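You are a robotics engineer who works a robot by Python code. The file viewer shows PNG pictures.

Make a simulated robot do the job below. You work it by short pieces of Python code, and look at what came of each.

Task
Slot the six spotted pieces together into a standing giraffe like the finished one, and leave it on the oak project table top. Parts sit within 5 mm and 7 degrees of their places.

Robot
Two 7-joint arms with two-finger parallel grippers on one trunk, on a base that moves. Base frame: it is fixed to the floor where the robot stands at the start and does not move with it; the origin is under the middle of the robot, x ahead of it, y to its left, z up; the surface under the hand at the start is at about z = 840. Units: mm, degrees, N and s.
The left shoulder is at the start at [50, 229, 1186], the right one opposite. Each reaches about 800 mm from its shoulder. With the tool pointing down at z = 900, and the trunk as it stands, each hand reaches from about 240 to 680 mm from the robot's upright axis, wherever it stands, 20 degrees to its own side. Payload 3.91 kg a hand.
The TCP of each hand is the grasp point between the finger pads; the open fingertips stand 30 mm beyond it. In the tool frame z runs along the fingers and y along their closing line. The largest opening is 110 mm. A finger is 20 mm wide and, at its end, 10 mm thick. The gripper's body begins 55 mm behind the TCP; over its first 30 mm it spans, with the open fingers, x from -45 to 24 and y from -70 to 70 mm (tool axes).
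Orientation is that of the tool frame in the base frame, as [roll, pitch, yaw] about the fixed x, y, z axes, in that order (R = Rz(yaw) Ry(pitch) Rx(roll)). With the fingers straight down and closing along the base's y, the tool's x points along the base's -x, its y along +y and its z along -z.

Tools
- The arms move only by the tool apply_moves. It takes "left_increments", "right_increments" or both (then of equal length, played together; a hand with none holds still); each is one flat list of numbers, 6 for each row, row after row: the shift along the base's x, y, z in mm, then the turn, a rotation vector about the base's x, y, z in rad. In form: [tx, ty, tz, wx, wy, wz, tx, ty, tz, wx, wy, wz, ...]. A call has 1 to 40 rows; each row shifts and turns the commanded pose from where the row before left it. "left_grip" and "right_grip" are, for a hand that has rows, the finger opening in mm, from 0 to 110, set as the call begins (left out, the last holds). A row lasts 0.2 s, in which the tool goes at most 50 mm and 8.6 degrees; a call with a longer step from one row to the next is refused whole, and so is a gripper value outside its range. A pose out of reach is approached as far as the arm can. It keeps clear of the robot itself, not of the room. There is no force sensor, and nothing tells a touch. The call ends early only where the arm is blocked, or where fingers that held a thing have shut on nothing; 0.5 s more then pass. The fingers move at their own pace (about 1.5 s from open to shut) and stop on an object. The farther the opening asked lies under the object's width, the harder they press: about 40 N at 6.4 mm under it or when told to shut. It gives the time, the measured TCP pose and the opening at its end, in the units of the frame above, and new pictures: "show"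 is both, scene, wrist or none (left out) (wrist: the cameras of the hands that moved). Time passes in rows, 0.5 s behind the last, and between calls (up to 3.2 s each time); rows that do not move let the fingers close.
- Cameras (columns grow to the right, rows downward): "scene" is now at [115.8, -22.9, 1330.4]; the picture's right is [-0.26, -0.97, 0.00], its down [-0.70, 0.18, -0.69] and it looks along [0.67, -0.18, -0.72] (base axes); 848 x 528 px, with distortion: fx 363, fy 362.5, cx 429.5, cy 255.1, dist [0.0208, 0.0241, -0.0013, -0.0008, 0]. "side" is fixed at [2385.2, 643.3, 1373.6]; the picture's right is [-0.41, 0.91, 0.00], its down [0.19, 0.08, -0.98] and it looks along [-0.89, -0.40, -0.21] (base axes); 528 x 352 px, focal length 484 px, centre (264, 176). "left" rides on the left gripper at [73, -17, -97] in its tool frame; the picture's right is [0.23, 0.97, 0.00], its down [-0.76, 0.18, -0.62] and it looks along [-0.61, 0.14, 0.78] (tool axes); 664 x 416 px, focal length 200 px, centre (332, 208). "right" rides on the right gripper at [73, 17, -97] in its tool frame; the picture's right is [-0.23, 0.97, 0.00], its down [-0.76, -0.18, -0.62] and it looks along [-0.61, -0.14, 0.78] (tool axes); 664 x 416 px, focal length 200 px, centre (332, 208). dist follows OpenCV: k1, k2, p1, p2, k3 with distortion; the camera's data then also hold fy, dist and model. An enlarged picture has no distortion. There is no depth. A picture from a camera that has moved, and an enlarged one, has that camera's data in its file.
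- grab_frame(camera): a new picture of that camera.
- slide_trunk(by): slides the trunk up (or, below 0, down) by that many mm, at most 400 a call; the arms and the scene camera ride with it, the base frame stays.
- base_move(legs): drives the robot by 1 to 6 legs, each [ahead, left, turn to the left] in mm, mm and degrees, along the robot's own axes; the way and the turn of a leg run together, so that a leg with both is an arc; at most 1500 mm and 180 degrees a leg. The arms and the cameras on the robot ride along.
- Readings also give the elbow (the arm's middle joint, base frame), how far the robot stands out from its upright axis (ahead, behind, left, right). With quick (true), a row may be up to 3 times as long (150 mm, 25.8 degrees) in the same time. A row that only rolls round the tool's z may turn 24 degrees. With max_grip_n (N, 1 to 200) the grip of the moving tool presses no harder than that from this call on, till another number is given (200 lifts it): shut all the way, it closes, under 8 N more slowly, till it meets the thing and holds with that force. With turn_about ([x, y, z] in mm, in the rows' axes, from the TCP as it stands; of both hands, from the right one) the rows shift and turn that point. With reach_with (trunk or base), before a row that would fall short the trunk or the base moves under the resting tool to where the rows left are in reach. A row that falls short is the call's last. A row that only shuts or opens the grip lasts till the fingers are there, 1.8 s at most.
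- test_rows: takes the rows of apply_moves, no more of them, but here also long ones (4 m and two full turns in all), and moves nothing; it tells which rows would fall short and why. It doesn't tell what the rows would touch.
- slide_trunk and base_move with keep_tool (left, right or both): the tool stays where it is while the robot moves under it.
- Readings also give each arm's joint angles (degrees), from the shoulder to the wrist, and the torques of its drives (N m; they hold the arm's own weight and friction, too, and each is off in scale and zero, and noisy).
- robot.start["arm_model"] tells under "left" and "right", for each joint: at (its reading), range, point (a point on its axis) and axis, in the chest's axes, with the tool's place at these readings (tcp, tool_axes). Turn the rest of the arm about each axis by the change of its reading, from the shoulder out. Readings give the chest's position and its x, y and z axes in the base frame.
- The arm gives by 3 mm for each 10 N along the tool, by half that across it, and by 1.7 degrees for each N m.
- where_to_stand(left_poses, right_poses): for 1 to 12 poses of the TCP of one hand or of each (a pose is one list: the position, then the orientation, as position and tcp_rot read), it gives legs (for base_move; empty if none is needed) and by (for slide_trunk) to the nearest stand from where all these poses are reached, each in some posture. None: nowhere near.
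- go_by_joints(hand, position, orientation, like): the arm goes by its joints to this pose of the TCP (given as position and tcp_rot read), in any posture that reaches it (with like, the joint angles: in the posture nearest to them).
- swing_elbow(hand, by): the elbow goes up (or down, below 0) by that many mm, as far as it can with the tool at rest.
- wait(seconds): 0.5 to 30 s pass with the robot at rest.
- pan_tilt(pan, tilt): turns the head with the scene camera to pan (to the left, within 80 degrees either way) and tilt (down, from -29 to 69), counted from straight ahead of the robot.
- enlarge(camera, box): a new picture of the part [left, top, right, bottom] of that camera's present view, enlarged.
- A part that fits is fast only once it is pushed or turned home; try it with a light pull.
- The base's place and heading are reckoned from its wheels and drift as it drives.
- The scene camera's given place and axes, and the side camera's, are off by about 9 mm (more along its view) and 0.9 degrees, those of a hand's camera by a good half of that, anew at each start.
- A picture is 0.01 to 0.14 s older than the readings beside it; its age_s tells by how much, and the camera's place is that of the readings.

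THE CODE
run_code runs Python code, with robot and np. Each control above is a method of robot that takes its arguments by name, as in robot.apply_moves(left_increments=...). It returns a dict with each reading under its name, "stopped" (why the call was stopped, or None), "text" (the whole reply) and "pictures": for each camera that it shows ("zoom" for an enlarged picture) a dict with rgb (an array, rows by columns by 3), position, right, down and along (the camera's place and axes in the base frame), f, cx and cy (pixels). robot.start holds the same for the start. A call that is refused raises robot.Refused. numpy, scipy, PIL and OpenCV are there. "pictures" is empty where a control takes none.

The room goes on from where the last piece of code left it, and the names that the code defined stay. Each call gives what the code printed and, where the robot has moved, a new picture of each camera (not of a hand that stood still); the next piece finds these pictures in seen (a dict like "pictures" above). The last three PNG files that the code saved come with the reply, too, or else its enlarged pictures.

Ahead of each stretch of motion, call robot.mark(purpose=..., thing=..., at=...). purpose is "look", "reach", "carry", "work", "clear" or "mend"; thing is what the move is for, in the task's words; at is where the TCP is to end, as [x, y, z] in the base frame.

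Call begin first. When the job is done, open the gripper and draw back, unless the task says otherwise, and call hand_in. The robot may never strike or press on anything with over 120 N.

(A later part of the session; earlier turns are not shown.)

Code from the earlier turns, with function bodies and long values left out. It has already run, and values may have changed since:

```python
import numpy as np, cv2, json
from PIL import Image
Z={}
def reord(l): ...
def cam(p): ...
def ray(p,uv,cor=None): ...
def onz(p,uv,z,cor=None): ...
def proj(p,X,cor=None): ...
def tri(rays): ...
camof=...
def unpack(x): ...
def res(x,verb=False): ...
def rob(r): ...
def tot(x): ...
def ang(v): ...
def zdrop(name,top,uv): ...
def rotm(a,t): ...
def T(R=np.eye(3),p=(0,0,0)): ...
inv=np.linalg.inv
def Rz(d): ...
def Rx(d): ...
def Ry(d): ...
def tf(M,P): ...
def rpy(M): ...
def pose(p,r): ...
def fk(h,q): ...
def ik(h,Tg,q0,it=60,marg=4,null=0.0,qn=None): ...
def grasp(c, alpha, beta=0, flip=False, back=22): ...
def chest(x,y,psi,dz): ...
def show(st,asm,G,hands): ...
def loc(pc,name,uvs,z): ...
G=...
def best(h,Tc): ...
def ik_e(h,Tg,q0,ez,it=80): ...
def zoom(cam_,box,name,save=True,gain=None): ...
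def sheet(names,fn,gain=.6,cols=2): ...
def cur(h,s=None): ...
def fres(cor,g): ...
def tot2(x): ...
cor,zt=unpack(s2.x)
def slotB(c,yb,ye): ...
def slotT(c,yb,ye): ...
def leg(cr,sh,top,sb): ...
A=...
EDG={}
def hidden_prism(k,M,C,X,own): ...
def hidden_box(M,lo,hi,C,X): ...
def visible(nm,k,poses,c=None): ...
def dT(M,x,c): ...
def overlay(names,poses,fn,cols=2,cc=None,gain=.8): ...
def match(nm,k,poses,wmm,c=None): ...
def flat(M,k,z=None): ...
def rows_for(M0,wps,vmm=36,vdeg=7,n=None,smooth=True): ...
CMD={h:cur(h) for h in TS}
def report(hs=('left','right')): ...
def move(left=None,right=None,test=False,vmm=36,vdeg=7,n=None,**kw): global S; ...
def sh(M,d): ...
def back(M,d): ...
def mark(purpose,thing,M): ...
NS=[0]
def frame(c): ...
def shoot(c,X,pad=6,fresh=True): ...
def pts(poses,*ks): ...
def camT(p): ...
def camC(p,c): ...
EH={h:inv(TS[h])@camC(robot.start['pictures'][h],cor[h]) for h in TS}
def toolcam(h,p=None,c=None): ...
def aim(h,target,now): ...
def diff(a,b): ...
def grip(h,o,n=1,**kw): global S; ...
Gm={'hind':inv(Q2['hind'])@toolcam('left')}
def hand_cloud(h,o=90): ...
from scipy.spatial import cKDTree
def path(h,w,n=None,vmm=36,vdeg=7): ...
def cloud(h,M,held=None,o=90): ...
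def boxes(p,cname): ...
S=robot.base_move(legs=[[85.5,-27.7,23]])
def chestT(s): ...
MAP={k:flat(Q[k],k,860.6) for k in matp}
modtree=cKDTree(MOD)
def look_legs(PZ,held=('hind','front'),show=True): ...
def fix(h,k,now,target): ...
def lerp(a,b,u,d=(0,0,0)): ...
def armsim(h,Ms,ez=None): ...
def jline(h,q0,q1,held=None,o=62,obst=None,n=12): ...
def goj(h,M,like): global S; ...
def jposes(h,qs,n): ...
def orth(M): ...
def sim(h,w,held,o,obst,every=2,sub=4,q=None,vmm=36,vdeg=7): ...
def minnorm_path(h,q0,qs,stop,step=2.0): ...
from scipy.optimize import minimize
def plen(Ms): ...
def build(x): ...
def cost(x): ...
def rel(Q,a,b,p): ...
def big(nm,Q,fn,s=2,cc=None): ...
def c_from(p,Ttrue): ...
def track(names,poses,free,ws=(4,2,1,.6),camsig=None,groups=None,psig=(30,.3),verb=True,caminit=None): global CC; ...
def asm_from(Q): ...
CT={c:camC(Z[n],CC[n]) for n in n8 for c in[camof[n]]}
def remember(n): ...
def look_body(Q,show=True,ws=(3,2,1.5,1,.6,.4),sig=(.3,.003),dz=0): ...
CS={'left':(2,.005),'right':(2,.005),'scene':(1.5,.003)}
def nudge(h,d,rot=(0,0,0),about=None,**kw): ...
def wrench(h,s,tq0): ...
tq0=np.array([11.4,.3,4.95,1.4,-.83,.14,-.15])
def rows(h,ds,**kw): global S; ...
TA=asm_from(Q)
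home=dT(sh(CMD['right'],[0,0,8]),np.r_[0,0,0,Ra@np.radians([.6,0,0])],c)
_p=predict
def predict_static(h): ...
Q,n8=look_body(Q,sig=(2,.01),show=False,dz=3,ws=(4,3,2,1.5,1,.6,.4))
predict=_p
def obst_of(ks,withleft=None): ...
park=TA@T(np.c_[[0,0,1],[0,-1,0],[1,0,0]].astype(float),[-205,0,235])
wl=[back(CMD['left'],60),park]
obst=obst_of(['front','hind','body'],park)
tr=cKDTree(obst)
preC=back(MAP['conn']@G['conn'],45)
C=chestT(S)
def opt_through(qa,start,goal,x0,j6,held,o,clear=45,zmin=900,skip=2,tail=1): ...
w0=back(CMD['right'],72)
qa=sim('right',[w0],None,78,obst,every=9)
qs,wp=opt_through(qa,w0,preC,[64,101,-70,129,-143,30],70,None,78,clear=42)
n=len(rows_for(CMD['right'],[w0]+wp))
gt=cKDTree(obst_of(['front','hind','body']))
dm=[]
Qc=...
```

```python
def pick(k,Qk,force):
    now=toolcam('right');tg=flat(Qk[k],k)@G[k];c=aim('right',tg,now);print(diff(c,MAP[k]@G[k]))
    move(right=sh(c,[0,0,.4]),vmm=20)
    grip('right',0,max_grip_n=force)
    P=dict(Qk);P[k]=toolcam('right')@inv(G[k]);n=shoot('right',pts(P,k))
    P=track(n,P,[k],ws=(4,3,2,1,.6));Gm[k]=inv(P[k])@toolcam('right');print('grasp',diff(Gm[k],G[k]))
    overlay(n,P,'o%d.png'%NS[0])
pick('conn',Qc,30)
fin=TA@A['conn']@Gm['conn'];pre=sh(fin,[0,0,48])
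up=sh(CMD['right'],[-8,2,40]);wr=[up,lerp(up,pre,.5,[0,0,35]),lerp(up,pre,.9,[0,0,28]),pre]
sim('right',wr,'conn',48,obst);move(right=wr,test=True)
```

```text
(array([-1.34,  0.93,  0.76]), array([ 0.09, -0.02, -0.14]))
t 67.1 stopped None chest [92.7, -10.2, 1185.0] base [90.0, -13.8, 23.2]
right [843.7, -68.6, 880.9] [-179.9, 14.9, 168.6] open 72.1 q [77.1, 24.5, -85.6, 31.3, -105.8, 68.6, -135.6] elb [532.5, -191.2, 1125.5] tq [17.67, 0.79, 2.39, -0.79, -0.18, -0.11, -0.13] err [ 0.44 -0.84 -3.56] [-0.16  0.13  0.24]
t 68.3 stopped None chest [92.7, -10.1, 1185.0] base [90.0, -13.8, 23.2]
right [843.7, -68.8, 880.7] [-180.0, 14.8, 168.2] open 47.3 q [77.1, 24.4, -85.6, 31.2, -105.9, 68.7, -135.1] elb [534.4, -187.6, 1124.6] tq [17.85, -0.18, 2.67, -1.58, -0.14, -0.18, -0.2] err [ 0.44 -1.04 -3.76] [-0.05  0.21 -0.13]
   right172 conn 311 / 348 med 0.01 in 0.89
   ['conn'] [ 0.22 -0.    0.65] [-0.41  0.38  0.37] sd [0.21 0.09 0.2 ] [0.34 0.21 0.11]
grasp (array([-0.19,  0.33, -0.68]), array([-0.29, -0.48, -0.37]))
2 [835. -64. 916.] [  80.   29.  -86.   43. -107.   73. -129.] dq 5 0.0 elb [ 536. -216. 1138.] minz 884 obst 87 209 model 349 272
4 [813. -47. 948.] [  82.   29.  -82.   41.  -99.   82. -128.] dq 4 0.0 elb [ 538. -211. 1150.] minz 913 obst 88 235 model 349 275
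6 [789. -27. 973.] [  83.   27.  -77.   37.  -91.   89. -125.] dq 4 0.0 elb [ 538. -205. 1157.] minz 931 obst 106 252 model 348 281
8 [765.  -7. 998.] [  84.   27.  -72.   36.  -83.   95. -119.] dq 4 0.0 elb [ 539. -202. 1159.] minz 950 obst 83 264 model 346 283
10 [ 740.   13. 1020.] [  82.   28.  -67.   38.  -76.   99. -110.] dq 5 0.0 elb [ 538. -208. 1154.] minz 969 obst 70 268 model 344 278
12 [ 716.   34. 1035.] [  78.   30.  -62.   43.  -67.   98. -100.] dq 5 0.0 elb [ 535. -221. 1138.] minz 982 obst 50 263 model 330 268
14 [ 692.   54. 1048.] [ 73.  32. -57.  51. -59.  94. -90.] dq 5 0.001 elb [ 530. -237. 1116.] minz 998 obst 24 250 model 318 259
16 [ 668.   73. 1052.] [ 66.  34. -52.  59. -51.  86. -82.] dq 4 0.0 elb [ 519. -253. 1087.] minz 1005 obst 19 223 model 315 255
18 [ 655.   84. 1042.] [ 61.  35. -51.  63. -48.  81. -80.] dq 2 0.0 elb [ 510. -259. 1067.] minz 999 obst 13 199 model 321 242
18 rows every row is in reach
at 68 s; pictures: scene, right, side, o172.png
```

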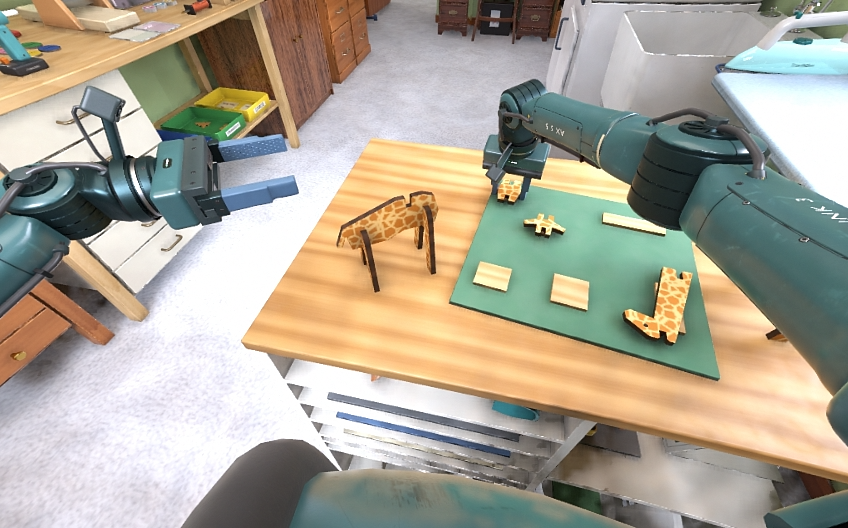

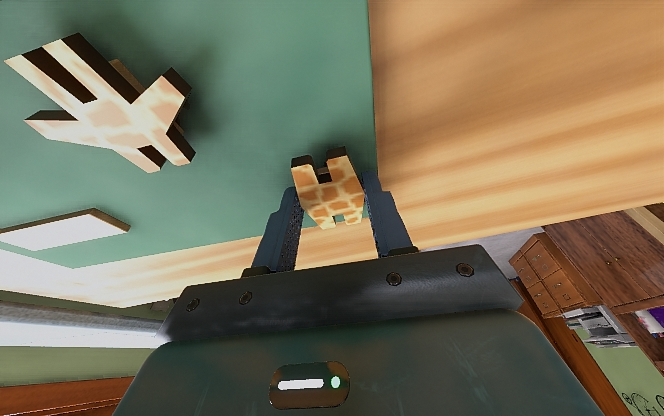

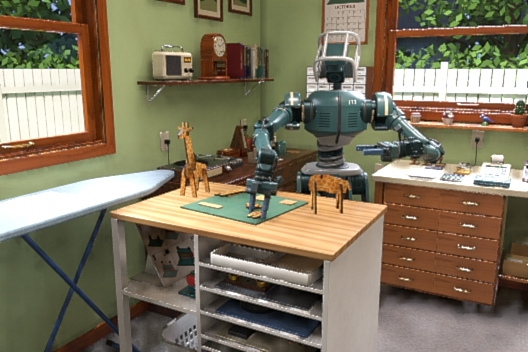

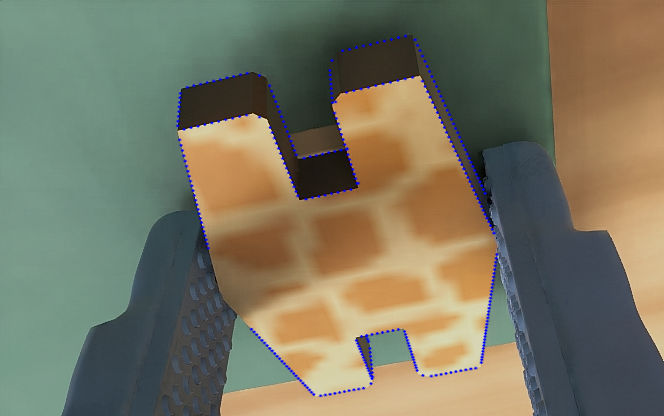

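```python
STAND=['front','hind','body']
PZ={k:TA@A[k] for k in STAND};PZ.update({k:MAP[k] for k in('ears','neck')})
n=shoot('scene',pts(PZ,*STAND))+shoot('scene',pts(PZ,'neck'))+shoot('scene',pts(PZ,'ears'))+shoot('left',pts(PZ,'front','body'))+shoot('left',pts(PZ,'ears','neck'))
Q=track(n,PZ,[STAND],ws=(4,3,2,1,.6),camsig=CS,groups=list(PZ),verb=False,caminit={'scene':CT['scene'],'left':predict('left')@EH['left']},psig=(1,.003));remember(n)
M=Q['body']@inv(A['body']);print(diff(M,TA));TA=T(Rz(ang(M[:3,0])),tf(M,[-27,0,140])-Rz(ang(M[:3,0]))@[-27,0,140])
fin=TA@A['conn']@Gm['conn'];pre=sh(fin,[0,0,50])
wr=[up,lerp(up,pre,.5,[0,0,38]),lerp(up,pre,.9,[0,0,32]),pre]
mark('carry','shoulder piece',fin)
move(right=wr)
JP={'conn':('body',[-27,0,128]),'neck':('conn',[-27,0,166]),'ears':('neck',[7,0,281])}
def look(Q,k,first=False,show=True,dz=0,sig=(.5,.004),ws=(3,2,1.5,1,.6,.4),own=True):
    par,jp=JP[k];PZ={j:Q[j] for j in STAND};PZ.update({j:MAP[j] for j in('ears','neck') if j not in STAND and j!=k})
    tr_=toolcam('right') if first else sh(predict('right'),[0,0,dz]);PZ[k]=tr_@inv(Gm[k])
    near=np.vstack([pts(PZ,k),tf(TA,np.array(jp)+[[-25,-25,-35],[25,25,-35],[25,-25,-35],[-25,25,-35]])])
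    jbox=tf(TA,np.array(jp)+[[a,b,c_] for a in(-25,25) for b in(-25,25) for c_ in(-20,55)])
    n=shoot('right',near)+shoot('right',pts(PZ,*STAND))+shoot('left',jbox)+shoot('left',np.vstack([near,pts(PZ,'front')]))+shoot('scene',near)+shoot('scene',pts(PZ,*STAND))
    for j in PZ:
        if j not in STAND and j!=k:n+=shoot('scene',pts(PZ,j))
    ci=dict(CT,right=tr_@EH['right'])
    if first:
        P1=track([x for x in n if camof[x]!='right'],PZ,[k],ws=(5,4,3,2,1),camsig=CS,groups=list(PZ),verb=False,caminit=ci,psig=(3,.01));PZ[k]=P1[k];ci['right']=PZ[k]@Gm[k]@EH['right']
    rest=[j for j in STAND if j!=par]
    Q=track(n,PZ,[rest,par,k] if own else [STAND,k],ws=ws,camsig=CS,groups=list(PZ),verb=False,caminit=ci,psig=([sig] if own else [])+[sig,(3,.03)])
    for j in ['front',par,k]:
        M=inv(TA)@Q[j]@inv(A[j]);print(j,'in assembly frame',tf(M,A[j][:3,3])-A[j][:3,3],rpy(M))
    print(k,'vs',par,rel(Q,k,par,jp),'slip',diff(inv(Q[k])@toolcam('right',Z[n[0]],CC[n[0]]),Gm[k]))
    remember(n)
    if show:overlay(n[:6],Q,'o%d.png'%NS[0],cc=CC)
    return Q,n
Q,n=look(Q,'conn',first=True)
```

```text
(array([-0.19,  0.36, -0.46]), array([-0.03,  0.05,  0.08]))
t 72.4 stopped None chest [92.7, -10.1, 1185.0] base [90.0, -13.8, 23.2]
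right [654.2, 83.0, 1041.1] [-179.1, -75.1, 118.7] open 47.3 q [60.3, 34.7, -50.0, 62.5, -47.7, 81.4, -80.5] elb [511.9, -257.0, 1063.0] tq [16.47, 2.06, 4.67, 1.29, 0.65, -0.04, -0.12] err [-1.06 -1.55 -2.85] [ 0.41  0.07 -0.24]
front in assembly frame [ 0.   -0.25  0.04] [-0.11 -0.03 -0.09]
body in assembly frame [ 0.05 -0.07  0.01] [-0.14 -0.01  0.06]
conn in assembly frame [ 2.95  0.43 47.49] [-0.04  0.01 -0.14]
conn vs body (array([ 2.91,  0.34, 47.49]), array([ 0.11,  0.02, -0.2 ])) slip (array([0.01, 0.08, 0.08]), array([-0.02, -0.01, -0.02]))
at 72 s; pictures: scene, right, side, o185.png
```

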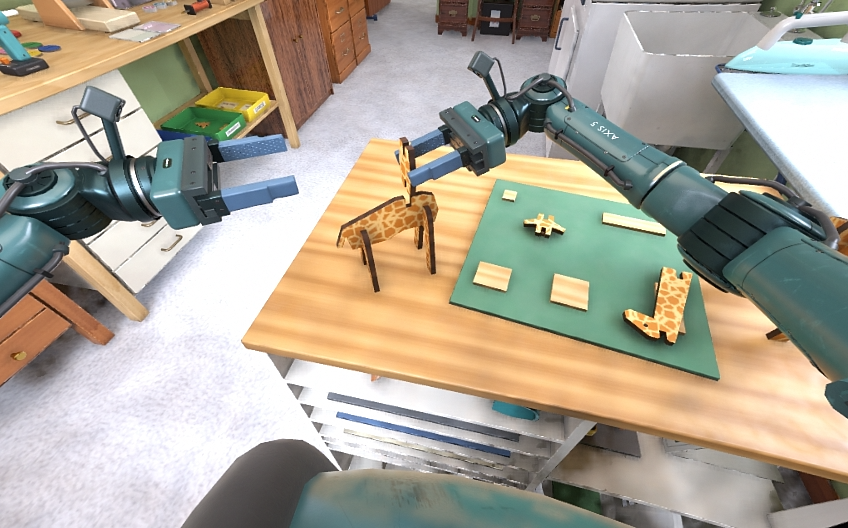

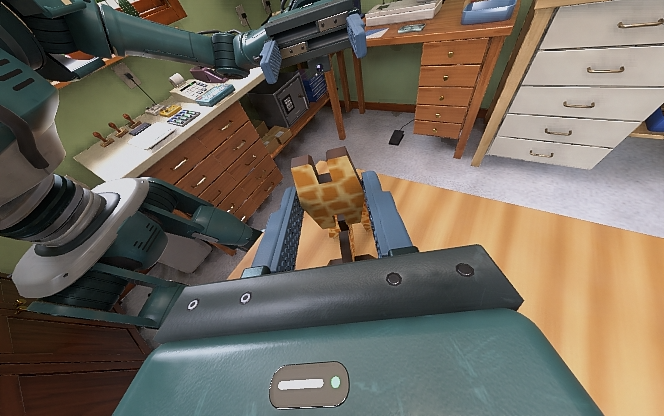

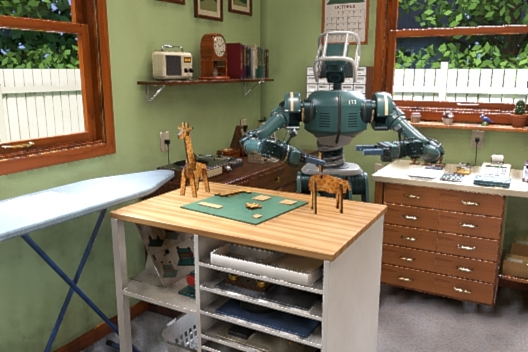

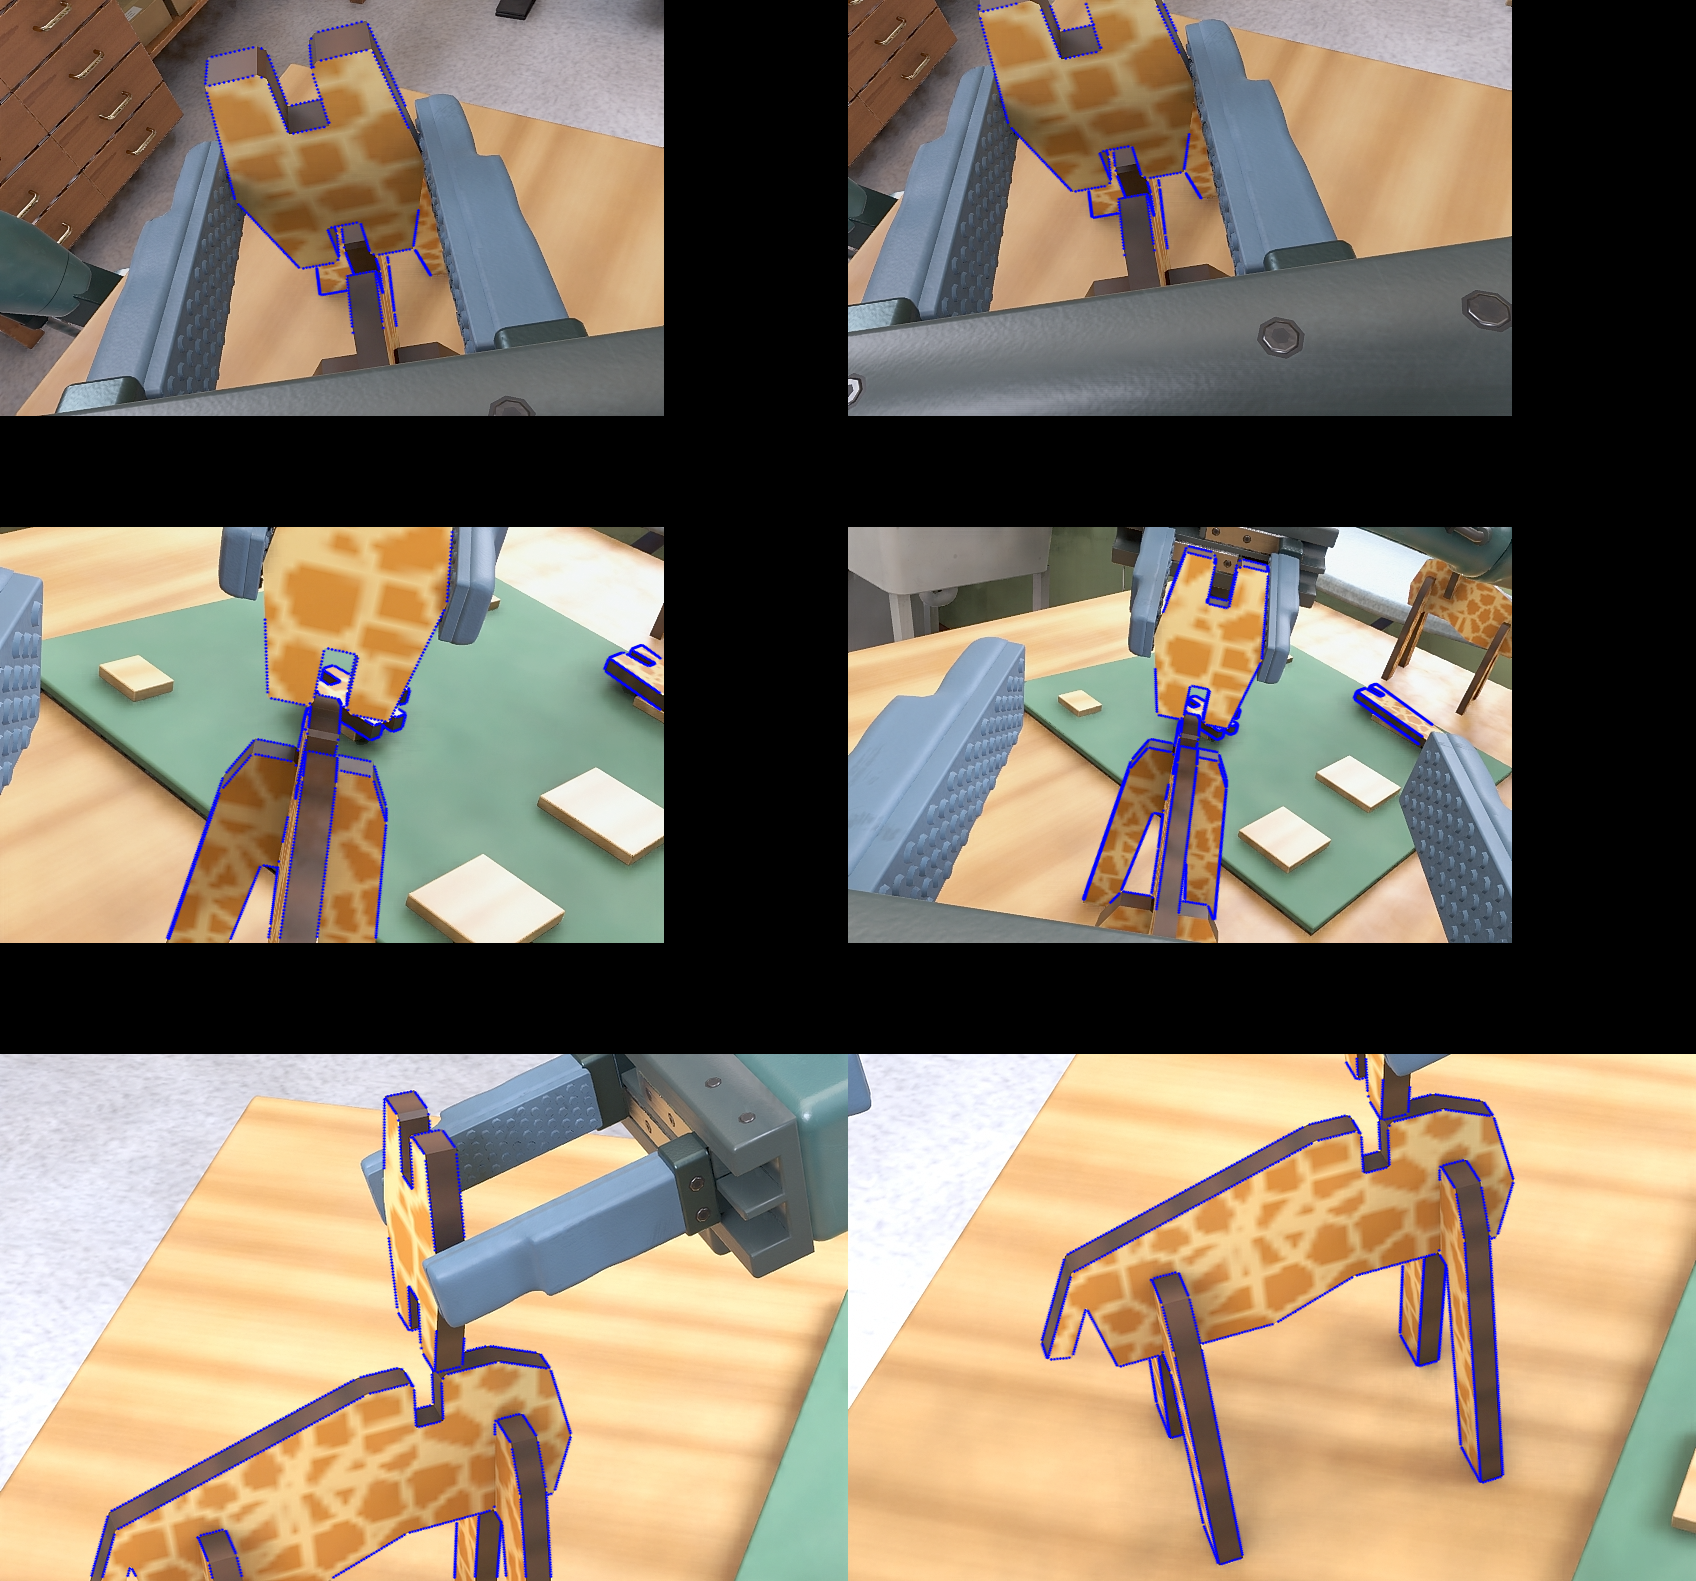

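```python
def step(k,to,gain=.7,n=None,show=False,rg=.6,early=False):
    global Q,NN
    par,jp=JP[k];e,r=rel(Q,k,par,jp);Ra=TA[:3,:3];c=tf(TA,np.array(jp)+[0,0,e[2]])
    r=np.where(np.abs(r)>.3,r,0);lat=np.where(np.abs(e[:2])>.2,-gain*e[:2],0)
    a=dT(CMD['right'],np.r_[Ra@np.r_[lat,0],Ra@np.radians(-rg*r)],c)
    w=[sh(a,[0,0,-2.5]),sh(a,[0,0,to-e[2]])] if early else [sh(a,[0,0,to-e[2]])]
    move(right=w,n=n or max(4,int((e[2]-to)/3)+1))
    Q,NN=look(Q,k,show=show,dz=max(0,-to));return rel(Q,k,par,jp)[0]
mark('work','shoulder piece',fin)
e=step('conn',38.5,gain=.8)
if np.abs(e[:2]).max()<1.3:
    e=step('conn',21,gain=.6,early=True)
overlay([NN[2],NN[4]],Q,'o%d.png'%NS[0],cc=CC)
```

```text
t 73.5 stopped None chest [92.7, -10.1, 1185.0] base [90.0, -13.8, 23.2]
right [653.4, 83.8, 1031.6] [-179.0, -74.9, 118.8] open 47.3 q [59.4, 34.5, -50.2, 62.5, -48.1, 80.9, -81.2] elb [506.1, -260.3, 1061.6] tq [15.43, 1.25, 4.97, 0.98, 0.7, -0.18, -0.19] err [-0.45 -2.62 -3.36] [ 0.22  0.   -0.04]
front in assembly frame [ 0.01 -0.26 -0.03] [-0.17 -0.02 -0.1 ]
body in assembly frame [ 0.07  0.04 -0.1 ] [-0.18  0.01  0.09]
conn in assembly frame [ 0.64 -0.18 38.21] [-0.1  -0.17 -0.14]
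conn vs body (array([ 0.56, -0.37, 38.3 ]), array([ 0.08, -0.18, -0.23])) slip (array([0.03, 0.12, 0.14]), array([ 0.02, -0.01,  0.01]))
t 74.9 stopped None chest [92.7, -10.1, 1185.0] base [90.0, -13.8, 23.2]
right [653.5, 85.6, 1016.7] [-179.0, -74.9, 118.8] open 47.3 q [58.3, 33.8, -50.4, 61.1, -48.4, 81.0, -83.2] elb [502.9, -253.3, 1057.2] tq [15.2, 1.1, 4.63, 0.74, 0.67, -0.09, -0.22] err [-0.37 -1.22 -0.96] [ 0.22  0.   -0.04]
front in assembly frame [ 0.03 -0.19 -0.1 ] [-0.15 -0.02 -0.11]
body in assembly frame [ 0.05  0.04 -0.08] [-0.17  0.02  0.08]
conn in assembly frame [-0.17  0.12 22.22] [-0.1  -0.2  -0.11]
conn vs body (array([-0.24, -0.02, 22.29]), array([ 0.07, -0.21, -0.18])) slip (array([0.02, 0.11, 0.13]), array([-0.  ,  0.  ,  0.02]))
at 75 s; pictures: scene, right, side, o201.png
```

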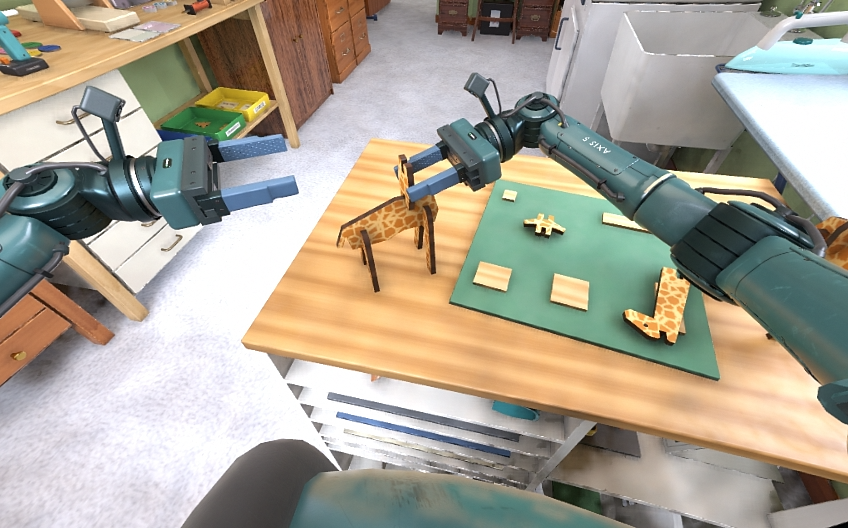

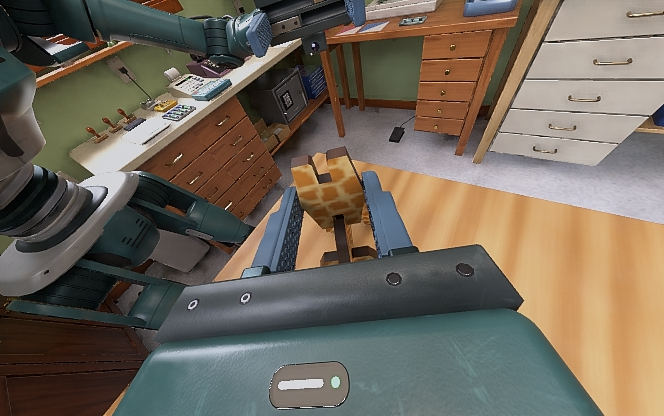

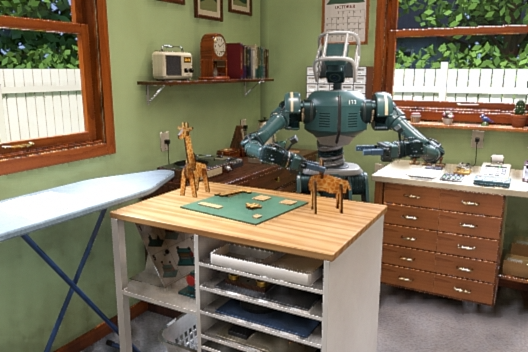

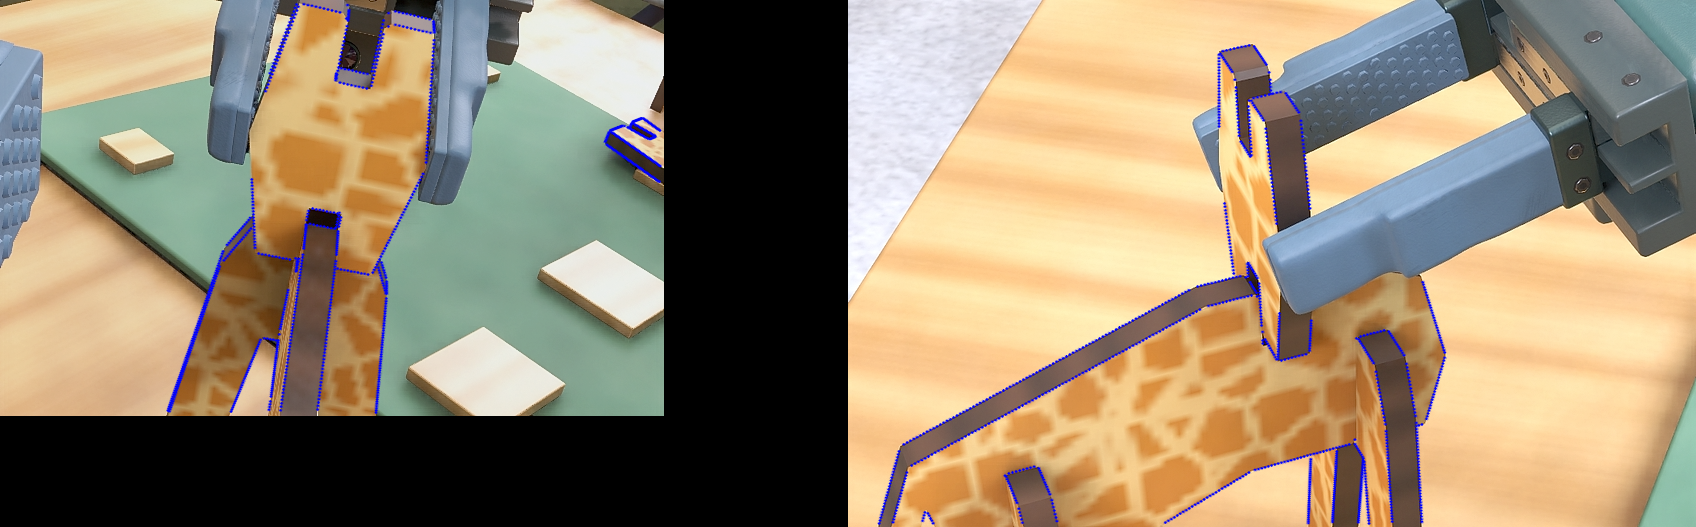

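```python
tq0=np.array(S['right_joint torques'])
e=step('conn',-3.5,gain=0,n=10);print('force',wrench('right',S,tq0))
overlay([NN[2],NN[4]],Q,'o%d.png'%NS[0],cc=CC)
```

```text
t 77.1 stopped None chest [89.7, -10.6, 1186.5] base [90.0, -13.8, 23.2]
right [654.4, 84.8, 994.5] [-179.6, -75.3, 119.4] open 47.3 q [56.7, 32.5, -50.5, 58.0, -48.6, 81.6, -86.8] elb [500.7, -251.3, 1048.5] tq [12.01, 2.0, 2.21, 0.27, -0.34, -0.18, -0.17] err [ 0.53 -2.02  2.63] [ 0.65  0.06 -0.02]
front in assembly frame [ 0.15 -0.09 -0.06] [-0.13  0.01  0.05]
body in assembly frame [ 0.17  0.28 -0.05] [-0.15  0.01  0.16]
conn in assembly frame [ 0.29  0.4  -0.16] [ 0.07  0.18 -0.03]
conn vs body (array([ 0.12,  0.14, -0.1 ]), array([ 0.22,  0.17, -0.19])) slip (array([0.02, 0.12, 0.14]), array([ 0.01, -0.03, -0.  ]))
force (array([-1.4, -2. , -5.6]), array([ 0.08, -0.08, -0.49]))
at 77 s; pictures: scene, right, left, side, o209.png
```

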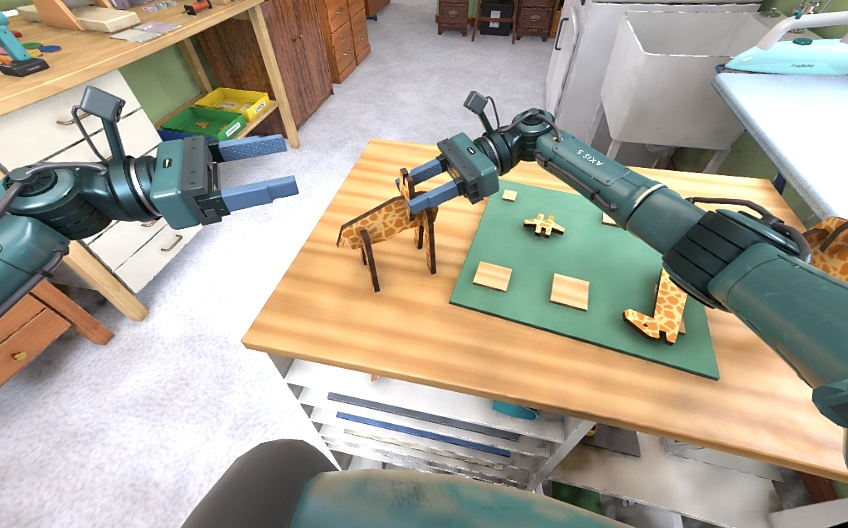

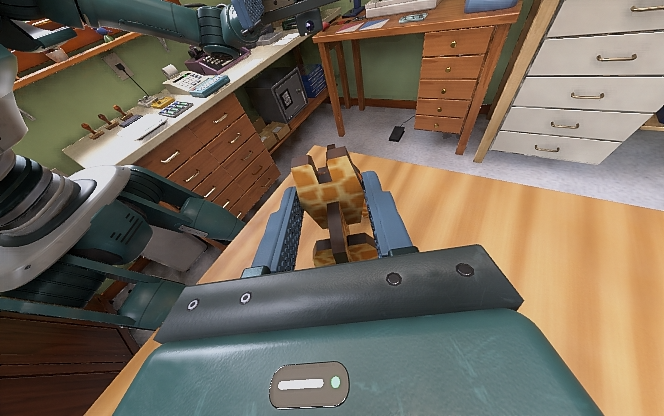

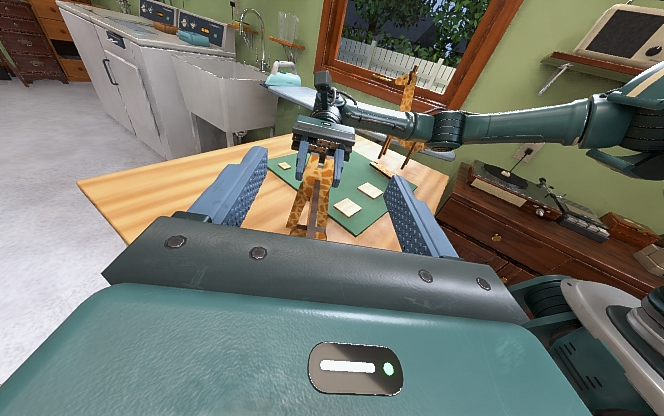

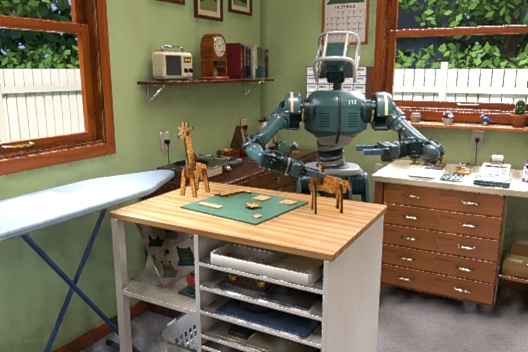

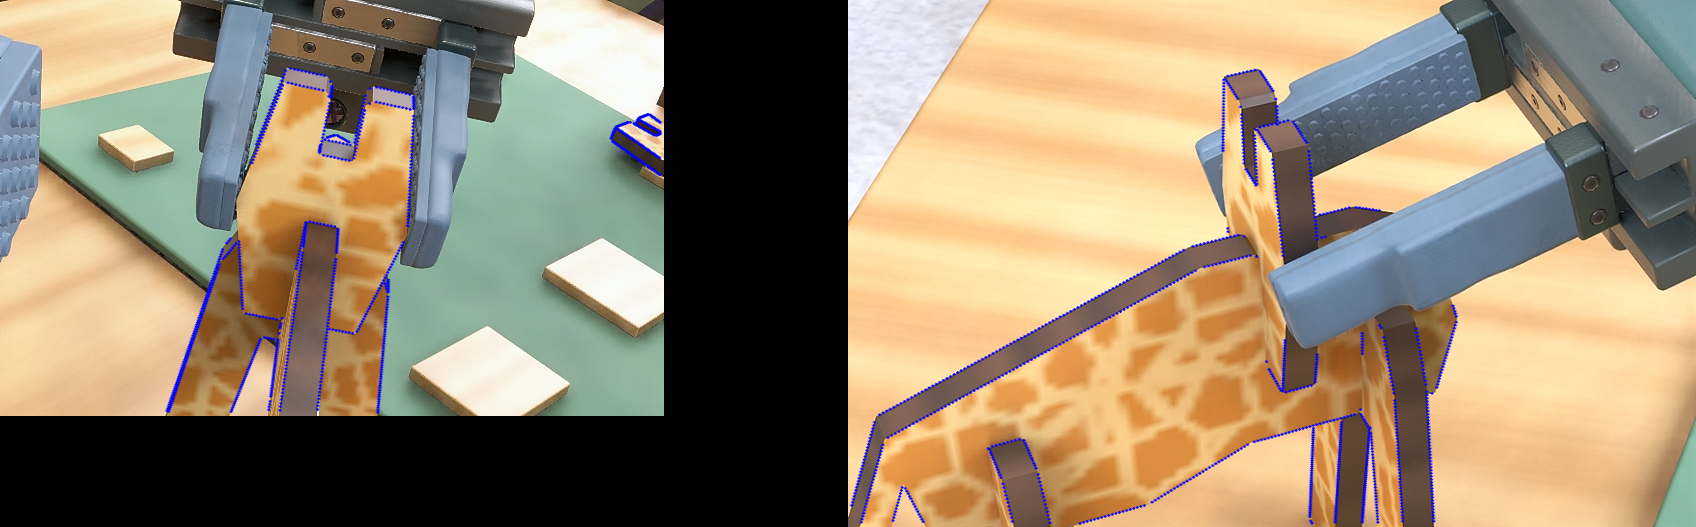

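```python
STAND=['front','hind','body','conn']
obst=obst_of(STAND,CMD['left']);tr=cKDTree(obst)
G['neck']=grasp((6.75,3.5),15,beta=-12.45,back=23.5);preN=back(MAP['neck']@G['neck'],45)
mark('clear','shoulder piece',back(CMD['right'],70))
rows('right',[[0,0,2],[0,0,1.5]],right_grip=66)
w0=sh(back(CMD['right'],72),[0,0,6]);wr=[w0,lerp(w0,preN,.6,[0,0,15]),preN]
sim('right',wr,None,66,obst);move(right=wr,test=True)
```

```text
t 78.0 stopped None chest [92.0, -10.1, 1184.8] base [90.0, -13.8, 23.2]
right [653.5, 84.9, 992.5] [-179.0, -74.9, 118.7] open 66.0 q [56.8, 32.6, -50.6, 58.3, -48.9, 81.5, -86.4] elb [500.7, -251.3, 1048.5] tq [16.08, 1.19, 4.6, 0.76, 0.66, 0.13, -0.2] err [-0.37 -1.92 -2.87] [ 0.22  0.   -0.14]
2 [ 671.   56. 1008.] [ 59.  35. -50.  56. -48.  86. -87.] dq 3 0.0 elb [ 506. -260. 1060.] minz 980 obst 23 211 model 305 239
4 [ 684.    4. 1015.] [ 61.  40. -50.  55. -50.  92. -89.] dq 3 0.0 elb [ 508. -284. 1077.] minz 993 obst 45 264 model 260 228
6 [ 676.  -47. 1006.] [ 62.  48. -53.  63. -57.  94. -92.] dq 4 0.0 elb [ 499. -322. 1092.] minz 978 obst 72 296 model 220 200
8 [667. -97. 996.] [ 62.  55. -55.  72. -64.  95. -96.] dq 4 0.0 elb [ 485. -358. 1107.] minz 963 obst 112 322 model 186 178
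10 [ 658. -148.  986.] [  62.   63.  -56.   81.  -72.   94. -100.] dq 5 0.0 elb [ 465. -392. 1122.] minz 950 obst 158 344 model 160 164
12 [ 649. -198.  973.] [  60.   72.  -58.   91.  -81.   91. -104.] dq 5 0.0 elb [ 438. -425. 1137.] minz 937 obst 208 360 model 142 160
14 [ 640. -249.  955.] [  57.   80.  -60.  100.  -90.   85. -108.] dq 5 0.001 elb [ 406. -454. 1155.] minz 921 obst 249 374 model 124 162
16 [ 632. -298.  937.] [  53.   89.  -63.  108. -102.   75. -109.] dq 6 0.001 elb [ 373. -476. 1178.] minz 904 obst 284 389 model 85 170
18 [ 627. -325.  927.] [  50.   93.  -66.  112. -108.   69. -109.] dq 2 0.0 elb [ 355. -484. 1192.] minz 895 obst 306 401 model 65 173
18 rows every row is in reach
at 78 s; pictures: scene, right, left, side
```

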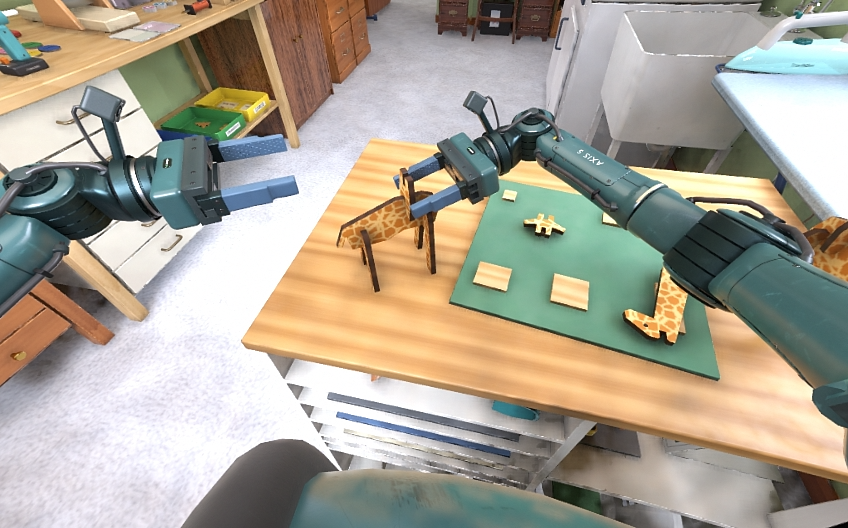

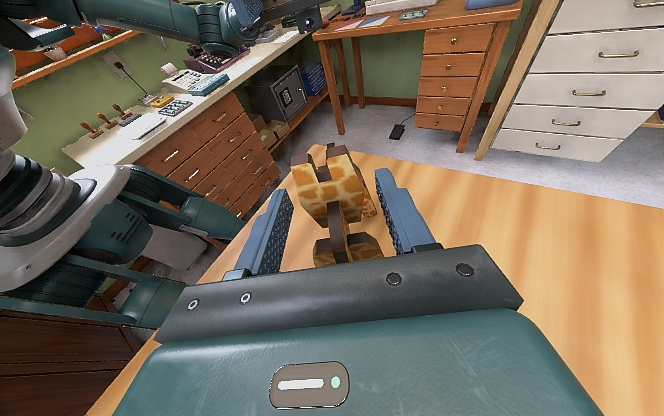

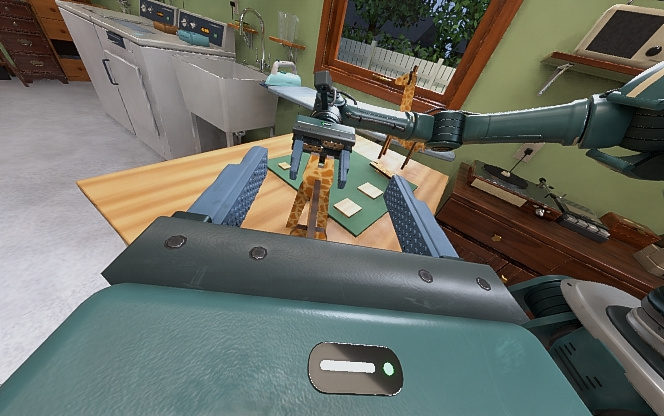

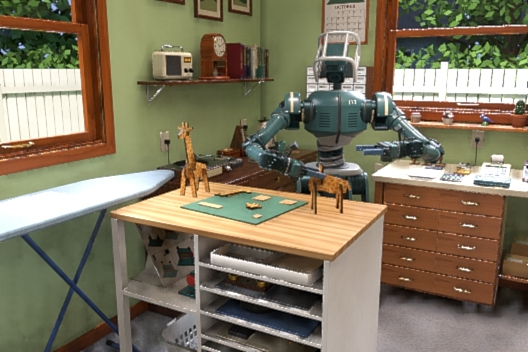

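```python
mark('reach','neck and head',MAP['neck']@G['neck'])
move(right=wr)
PZ={k:TA@A[k] for k in STAND};PZ.update({k:MAP[k] for k in('ears','neck')})
n9=shoot('right',pts(PZ,'neck'))
Qn=track(n9,PZ,['neck'],ws=(5,3,2,1,.6));print(diff(Qn['neck'],MAP['neck']))
im=Z[n9[0]]['rgb'].copy()
for u in proj(Z[n9[0]],tf(Qn['neck'],[[32,11,-4.5],[0,100,-4.5]]),cor['right']):cv2.circle(im,tuple(int(round(x)) for x in u),3,(255,0,0),1)
Image.fromarray(im).save('v%d.png'%NS[0]);overlay(n9,Qn,'o%d.png'%NS[0])
```

```text
t 82.0 stopped None chest [91.8, -10.1, 1184.3] base [90.0, -13.8, 23.2]
right [626.5, -326.8, 923.9] [179.9, 15.0, 156.0] open 66.0 q [49.5, 93.6, -65.9, 111.2, -108.4, 68.3, -109.4] elb [352.8, -484.0, 1190.5] tq [6.54, 6.67, 5.67, -1.36, -0.19, -0.02, -0.1] err [-0.78 -2.18 -2.87] [ 0.09 -0.04  0.02]
   right210 neck 253 / 255 med 0.02 in 0.98
   ['neck'] [-1.57 -0.24  0.72] [-0.    0.74 -0.24] sd [0.46 0.89 2.39] [0.79 1.42 0.34]
(array([-1.76, -0.44,  0.11]), array([-0.  ,  0.74, -0.24]))
at 82 s; pictures: scene, right, side, v210.png, o210.png
```

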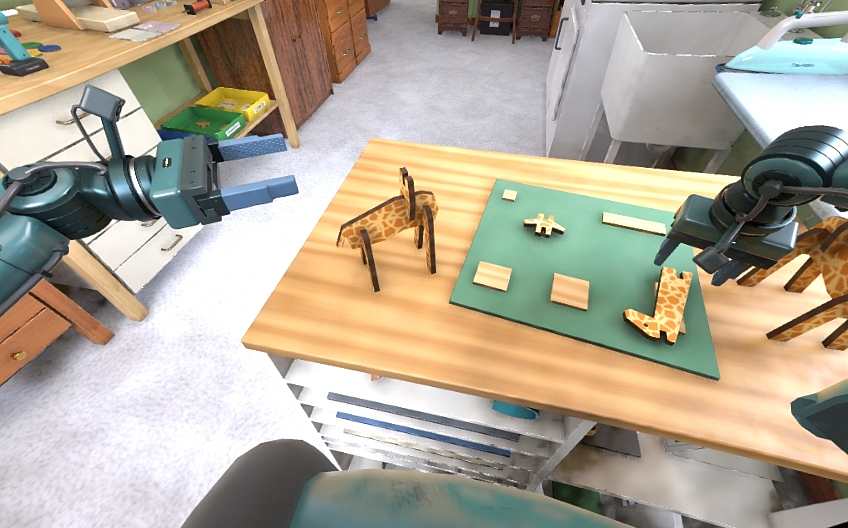

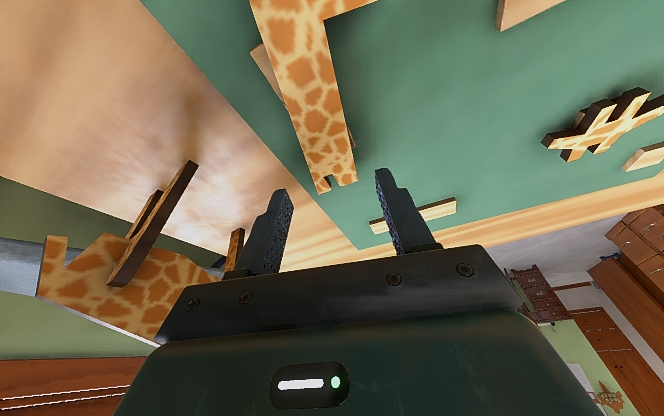

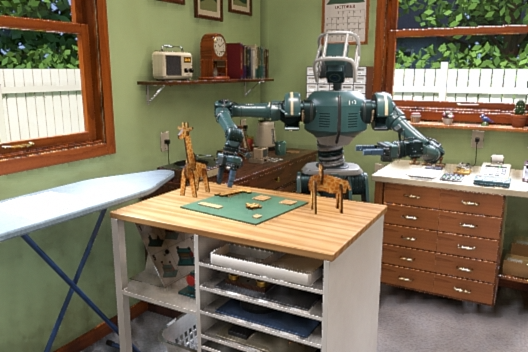

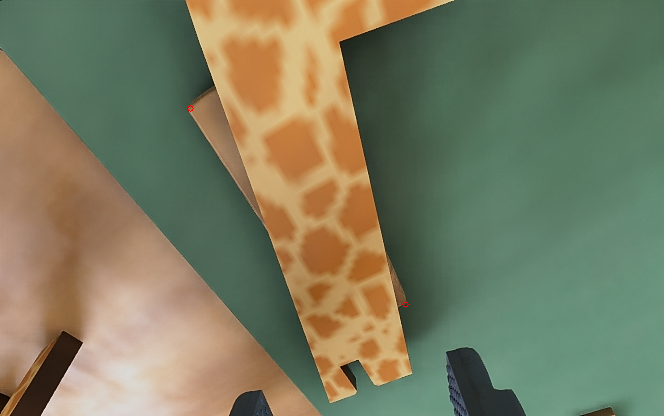

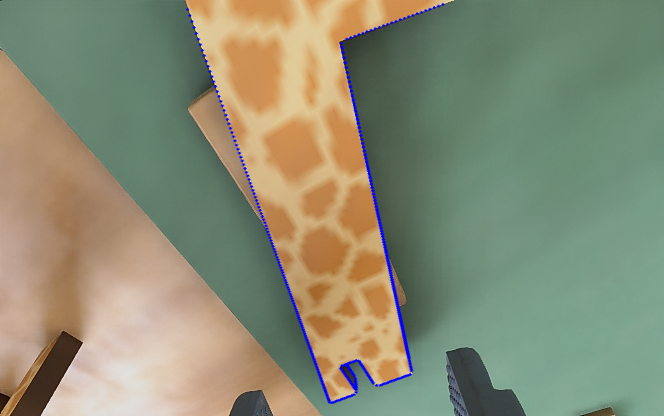

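```python
n9+=shoot('right',pts(PZ,'ears'))+shoot('right',tf(PZ['neck'],[[-25,-22,0],[35,30,0],[35,-22,0],[-25,30,0]]))
Qn=track(n9,PZ,[['neck','ears']],ws=(4,3,2,1,.6),psig=(5,.006));print(diff(Qn['neck'],MAP['neck']))
pick('neck',Qn,40)
fin=TA@A['neck']@Gm['neck'];pre=sh(fin,[0,0,52]);hi=sh(TA@T(p=[4,-22,0])@A['neck']@Gm['neck'],[0,0,85])
up=sh(CMD['right'],[0,12,60]);C=chestT(S)
qa=sim('right',[up],'neck',41,obst,every=9)
qs,wp=opt_through(qa,up,hi,[80,90,-110,130,-40,-60],-80,'neck',41,clear=45,zmin=910,skip=1)
sim('right',[up]+wp+[hi,pre],'neck',41,obst);move(right=[up]+wp+[hi,pre],test=True)
```

```text
right210 neck 255 / 257 med 0.04 in 0.98
   right211 ears 381 / 405 med 0.03 in 0.94
   right212 neck 169 / 169 med 0.02 in 0.99
   ['neck', 'ears'] [-1.3  -0.68 -0.16] [ 0.12  0.15 -0.09] sd [0.05 0.05 0.08] [0.04 0.08 0.03]
(array([-1.49, -0.63, -0.34]), array([ 0.12,  0.15, -0.09]))
(array([-1.09,  1.59,  1.41]), array([-0.07,  0.05, -0.03]))
t 83.3 stopped None chest [91.9, -10.1, 1184.3] base [90.0, -13.8, 23.2]
right [637.7, -329.9, 884.2] [179.9, 14.8, 155.9] open 66.0 q [46.4, 89.8, -68.2, 106.0, -111.4, 63.4, -109.3] elb [367.2, -477.4, 1174.7] tq [6.91, 7.13, 5.49, -1.19, -0.18, -0.1, -0.14] err [ 0.87 -2.14 -0.91] [ 0.24  0.1  -0.05]
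t 84.7 stopped None chest [91.9, -10.1, 1184.3] base [90.0, -13.8, 23.2]
right [637.6, -329.8, 884.2] [180.0, 14.9, 156.0] open 39.5 q [46.4, 89.8, -68.2, 106.0, -111.4, 63.4, -109.3] elb [369.7, -479.3, 1177.4] tq [7.16, 7.49, 5.52, -1.2, -0.18, 0.01, -0.12] err [ 0.77 -2.04 -0.91] [0.11 0.04 0.03]
   right213 neck 187 / 189 med 0.03 in 0.98
   ['neck'] [-1.78  1.64 -1.  ] [-0.21  0.78 -0.62] sd [1.23 1.39 2.32] [0.72 1.34 0.48]
grasp (array([-0.88, -2.04,  1.44]), array([-0.72, -0.36,  0.62]))
4 [ 637. -316.  945.] [  52.   92.  -63.  111. -107.   74. -110.] dq 1 0.0 elb [ 362. -481. 1186.] minz 913 obst 289 397 model 76 172
[  44.9   109.87  -88.86  133.84 -115.81   17.08] 21.770706710000013
2 [ 637. -320.  919.] [  49.   91.  -65.  109. -109.   70. -109.] dq 4 0.0 elb [ 365. -480. 1182.] minz 888 obst 291 392 model 67 171
4 [ 644. -301.  942.] [  51.   93.  -64.  112. -108.   66. -103.] dq 6 0.0 elb [ 358. -483. 1189.] minz 907 obst 265 397 model 81 176
6 [ 652. -276.  942.] [  50.   94.  -66.  114. -108.   53.  -93.] dq 6 0.0 elb [ 352. -485. 1194.] minz 901 obst 230 398 model 97 182
8 [ 656. -252.  946.] [  50.   96.  -68.  116. -109.   41.  -83.] dq 6 0.0 elb [ 347. -488. 1198.] minz 903 obst 201 400 model 115 188
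10 [ 656. -229.  956.] [  50.   97.  -70.  117. -109.   29.  -73.] dq 6 0.0 elb [ 341. -490. 1202.] minz 912 obst 184 403 model 129 195
12 [ 651. -208.  970.] [  50.   99.  -73.  119. -109.   17.  -64.] dq 6 0.0 elb [ 335. -492. 1206.] minz 925 obst 181 406 model 138 201
14 [ 643. -190.  987.] [  51.  100.  -77.  121. -108.    5.  -56.] dq 6 0.001 elb [ 329. -494. 1209.] minz 944 obst 190 409 model 154 203
16 [ 633. -177. 1008.] [  45.  101.  -74.  123. -105.   -7.  -49.] dq 7 0.0 elb [ 325. -494. 1218.] minz 951 obst 203 413 model 151 204
18 [ 620. -168. 1031.] [  43.  103.  -75.  124. -107.  -19.  -39.] dq 6 0.0 elb [ 321. -494. 1225.] minz 963 obst 202 417 model 150 202
20 [ 611. -146. 1051.] [ 45. 101. -76. 128. -96. -24. -40.] dq 11 0.001 elb [ 325. -494. 1218.] minz 980 obst 188 403 model 158 217
22 [ 610.  -93. 1064.] [ 46.  93. -71. 135. -44. -25. -80.] dq 27 0.0 elb [ 357. -484. 1187.] minz 1003 obst 145 359 model 218 248
24 [ 610.  -37. 1076.] [  50.   79.  -68.  138.  -11.  -40. -101.] dq 13 0.0 elb [ 405. -452. 1142.] minz 1028 obst 96 311 model 288 226
26 [ 610.   19. 1088.] [  56.   63.  -67.  137.    1.  -59. -103.] dq 9 0.0 elb [ 459. -392. 1102.] minz 1054 obst 53 271 model 359 186
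28 [ 614.   68. 1089.] [ 59.  48. -65. 131.   6. -72. -98.] dq 7 0.0 elb [ 492. -324. 1076.] minz 1048 obst 37 240 model 408 201
30 [ 627.   85. 1066.] [ 57.  45. -67. 125.   2. -69. -97.] dq 2 0.0 elb [ 493. -310. 1063.] minz 1025 obst 15 212 model 421 205
30 rows every row is in reach
at 85 s; pictures: scene, right, side, o213.png
```

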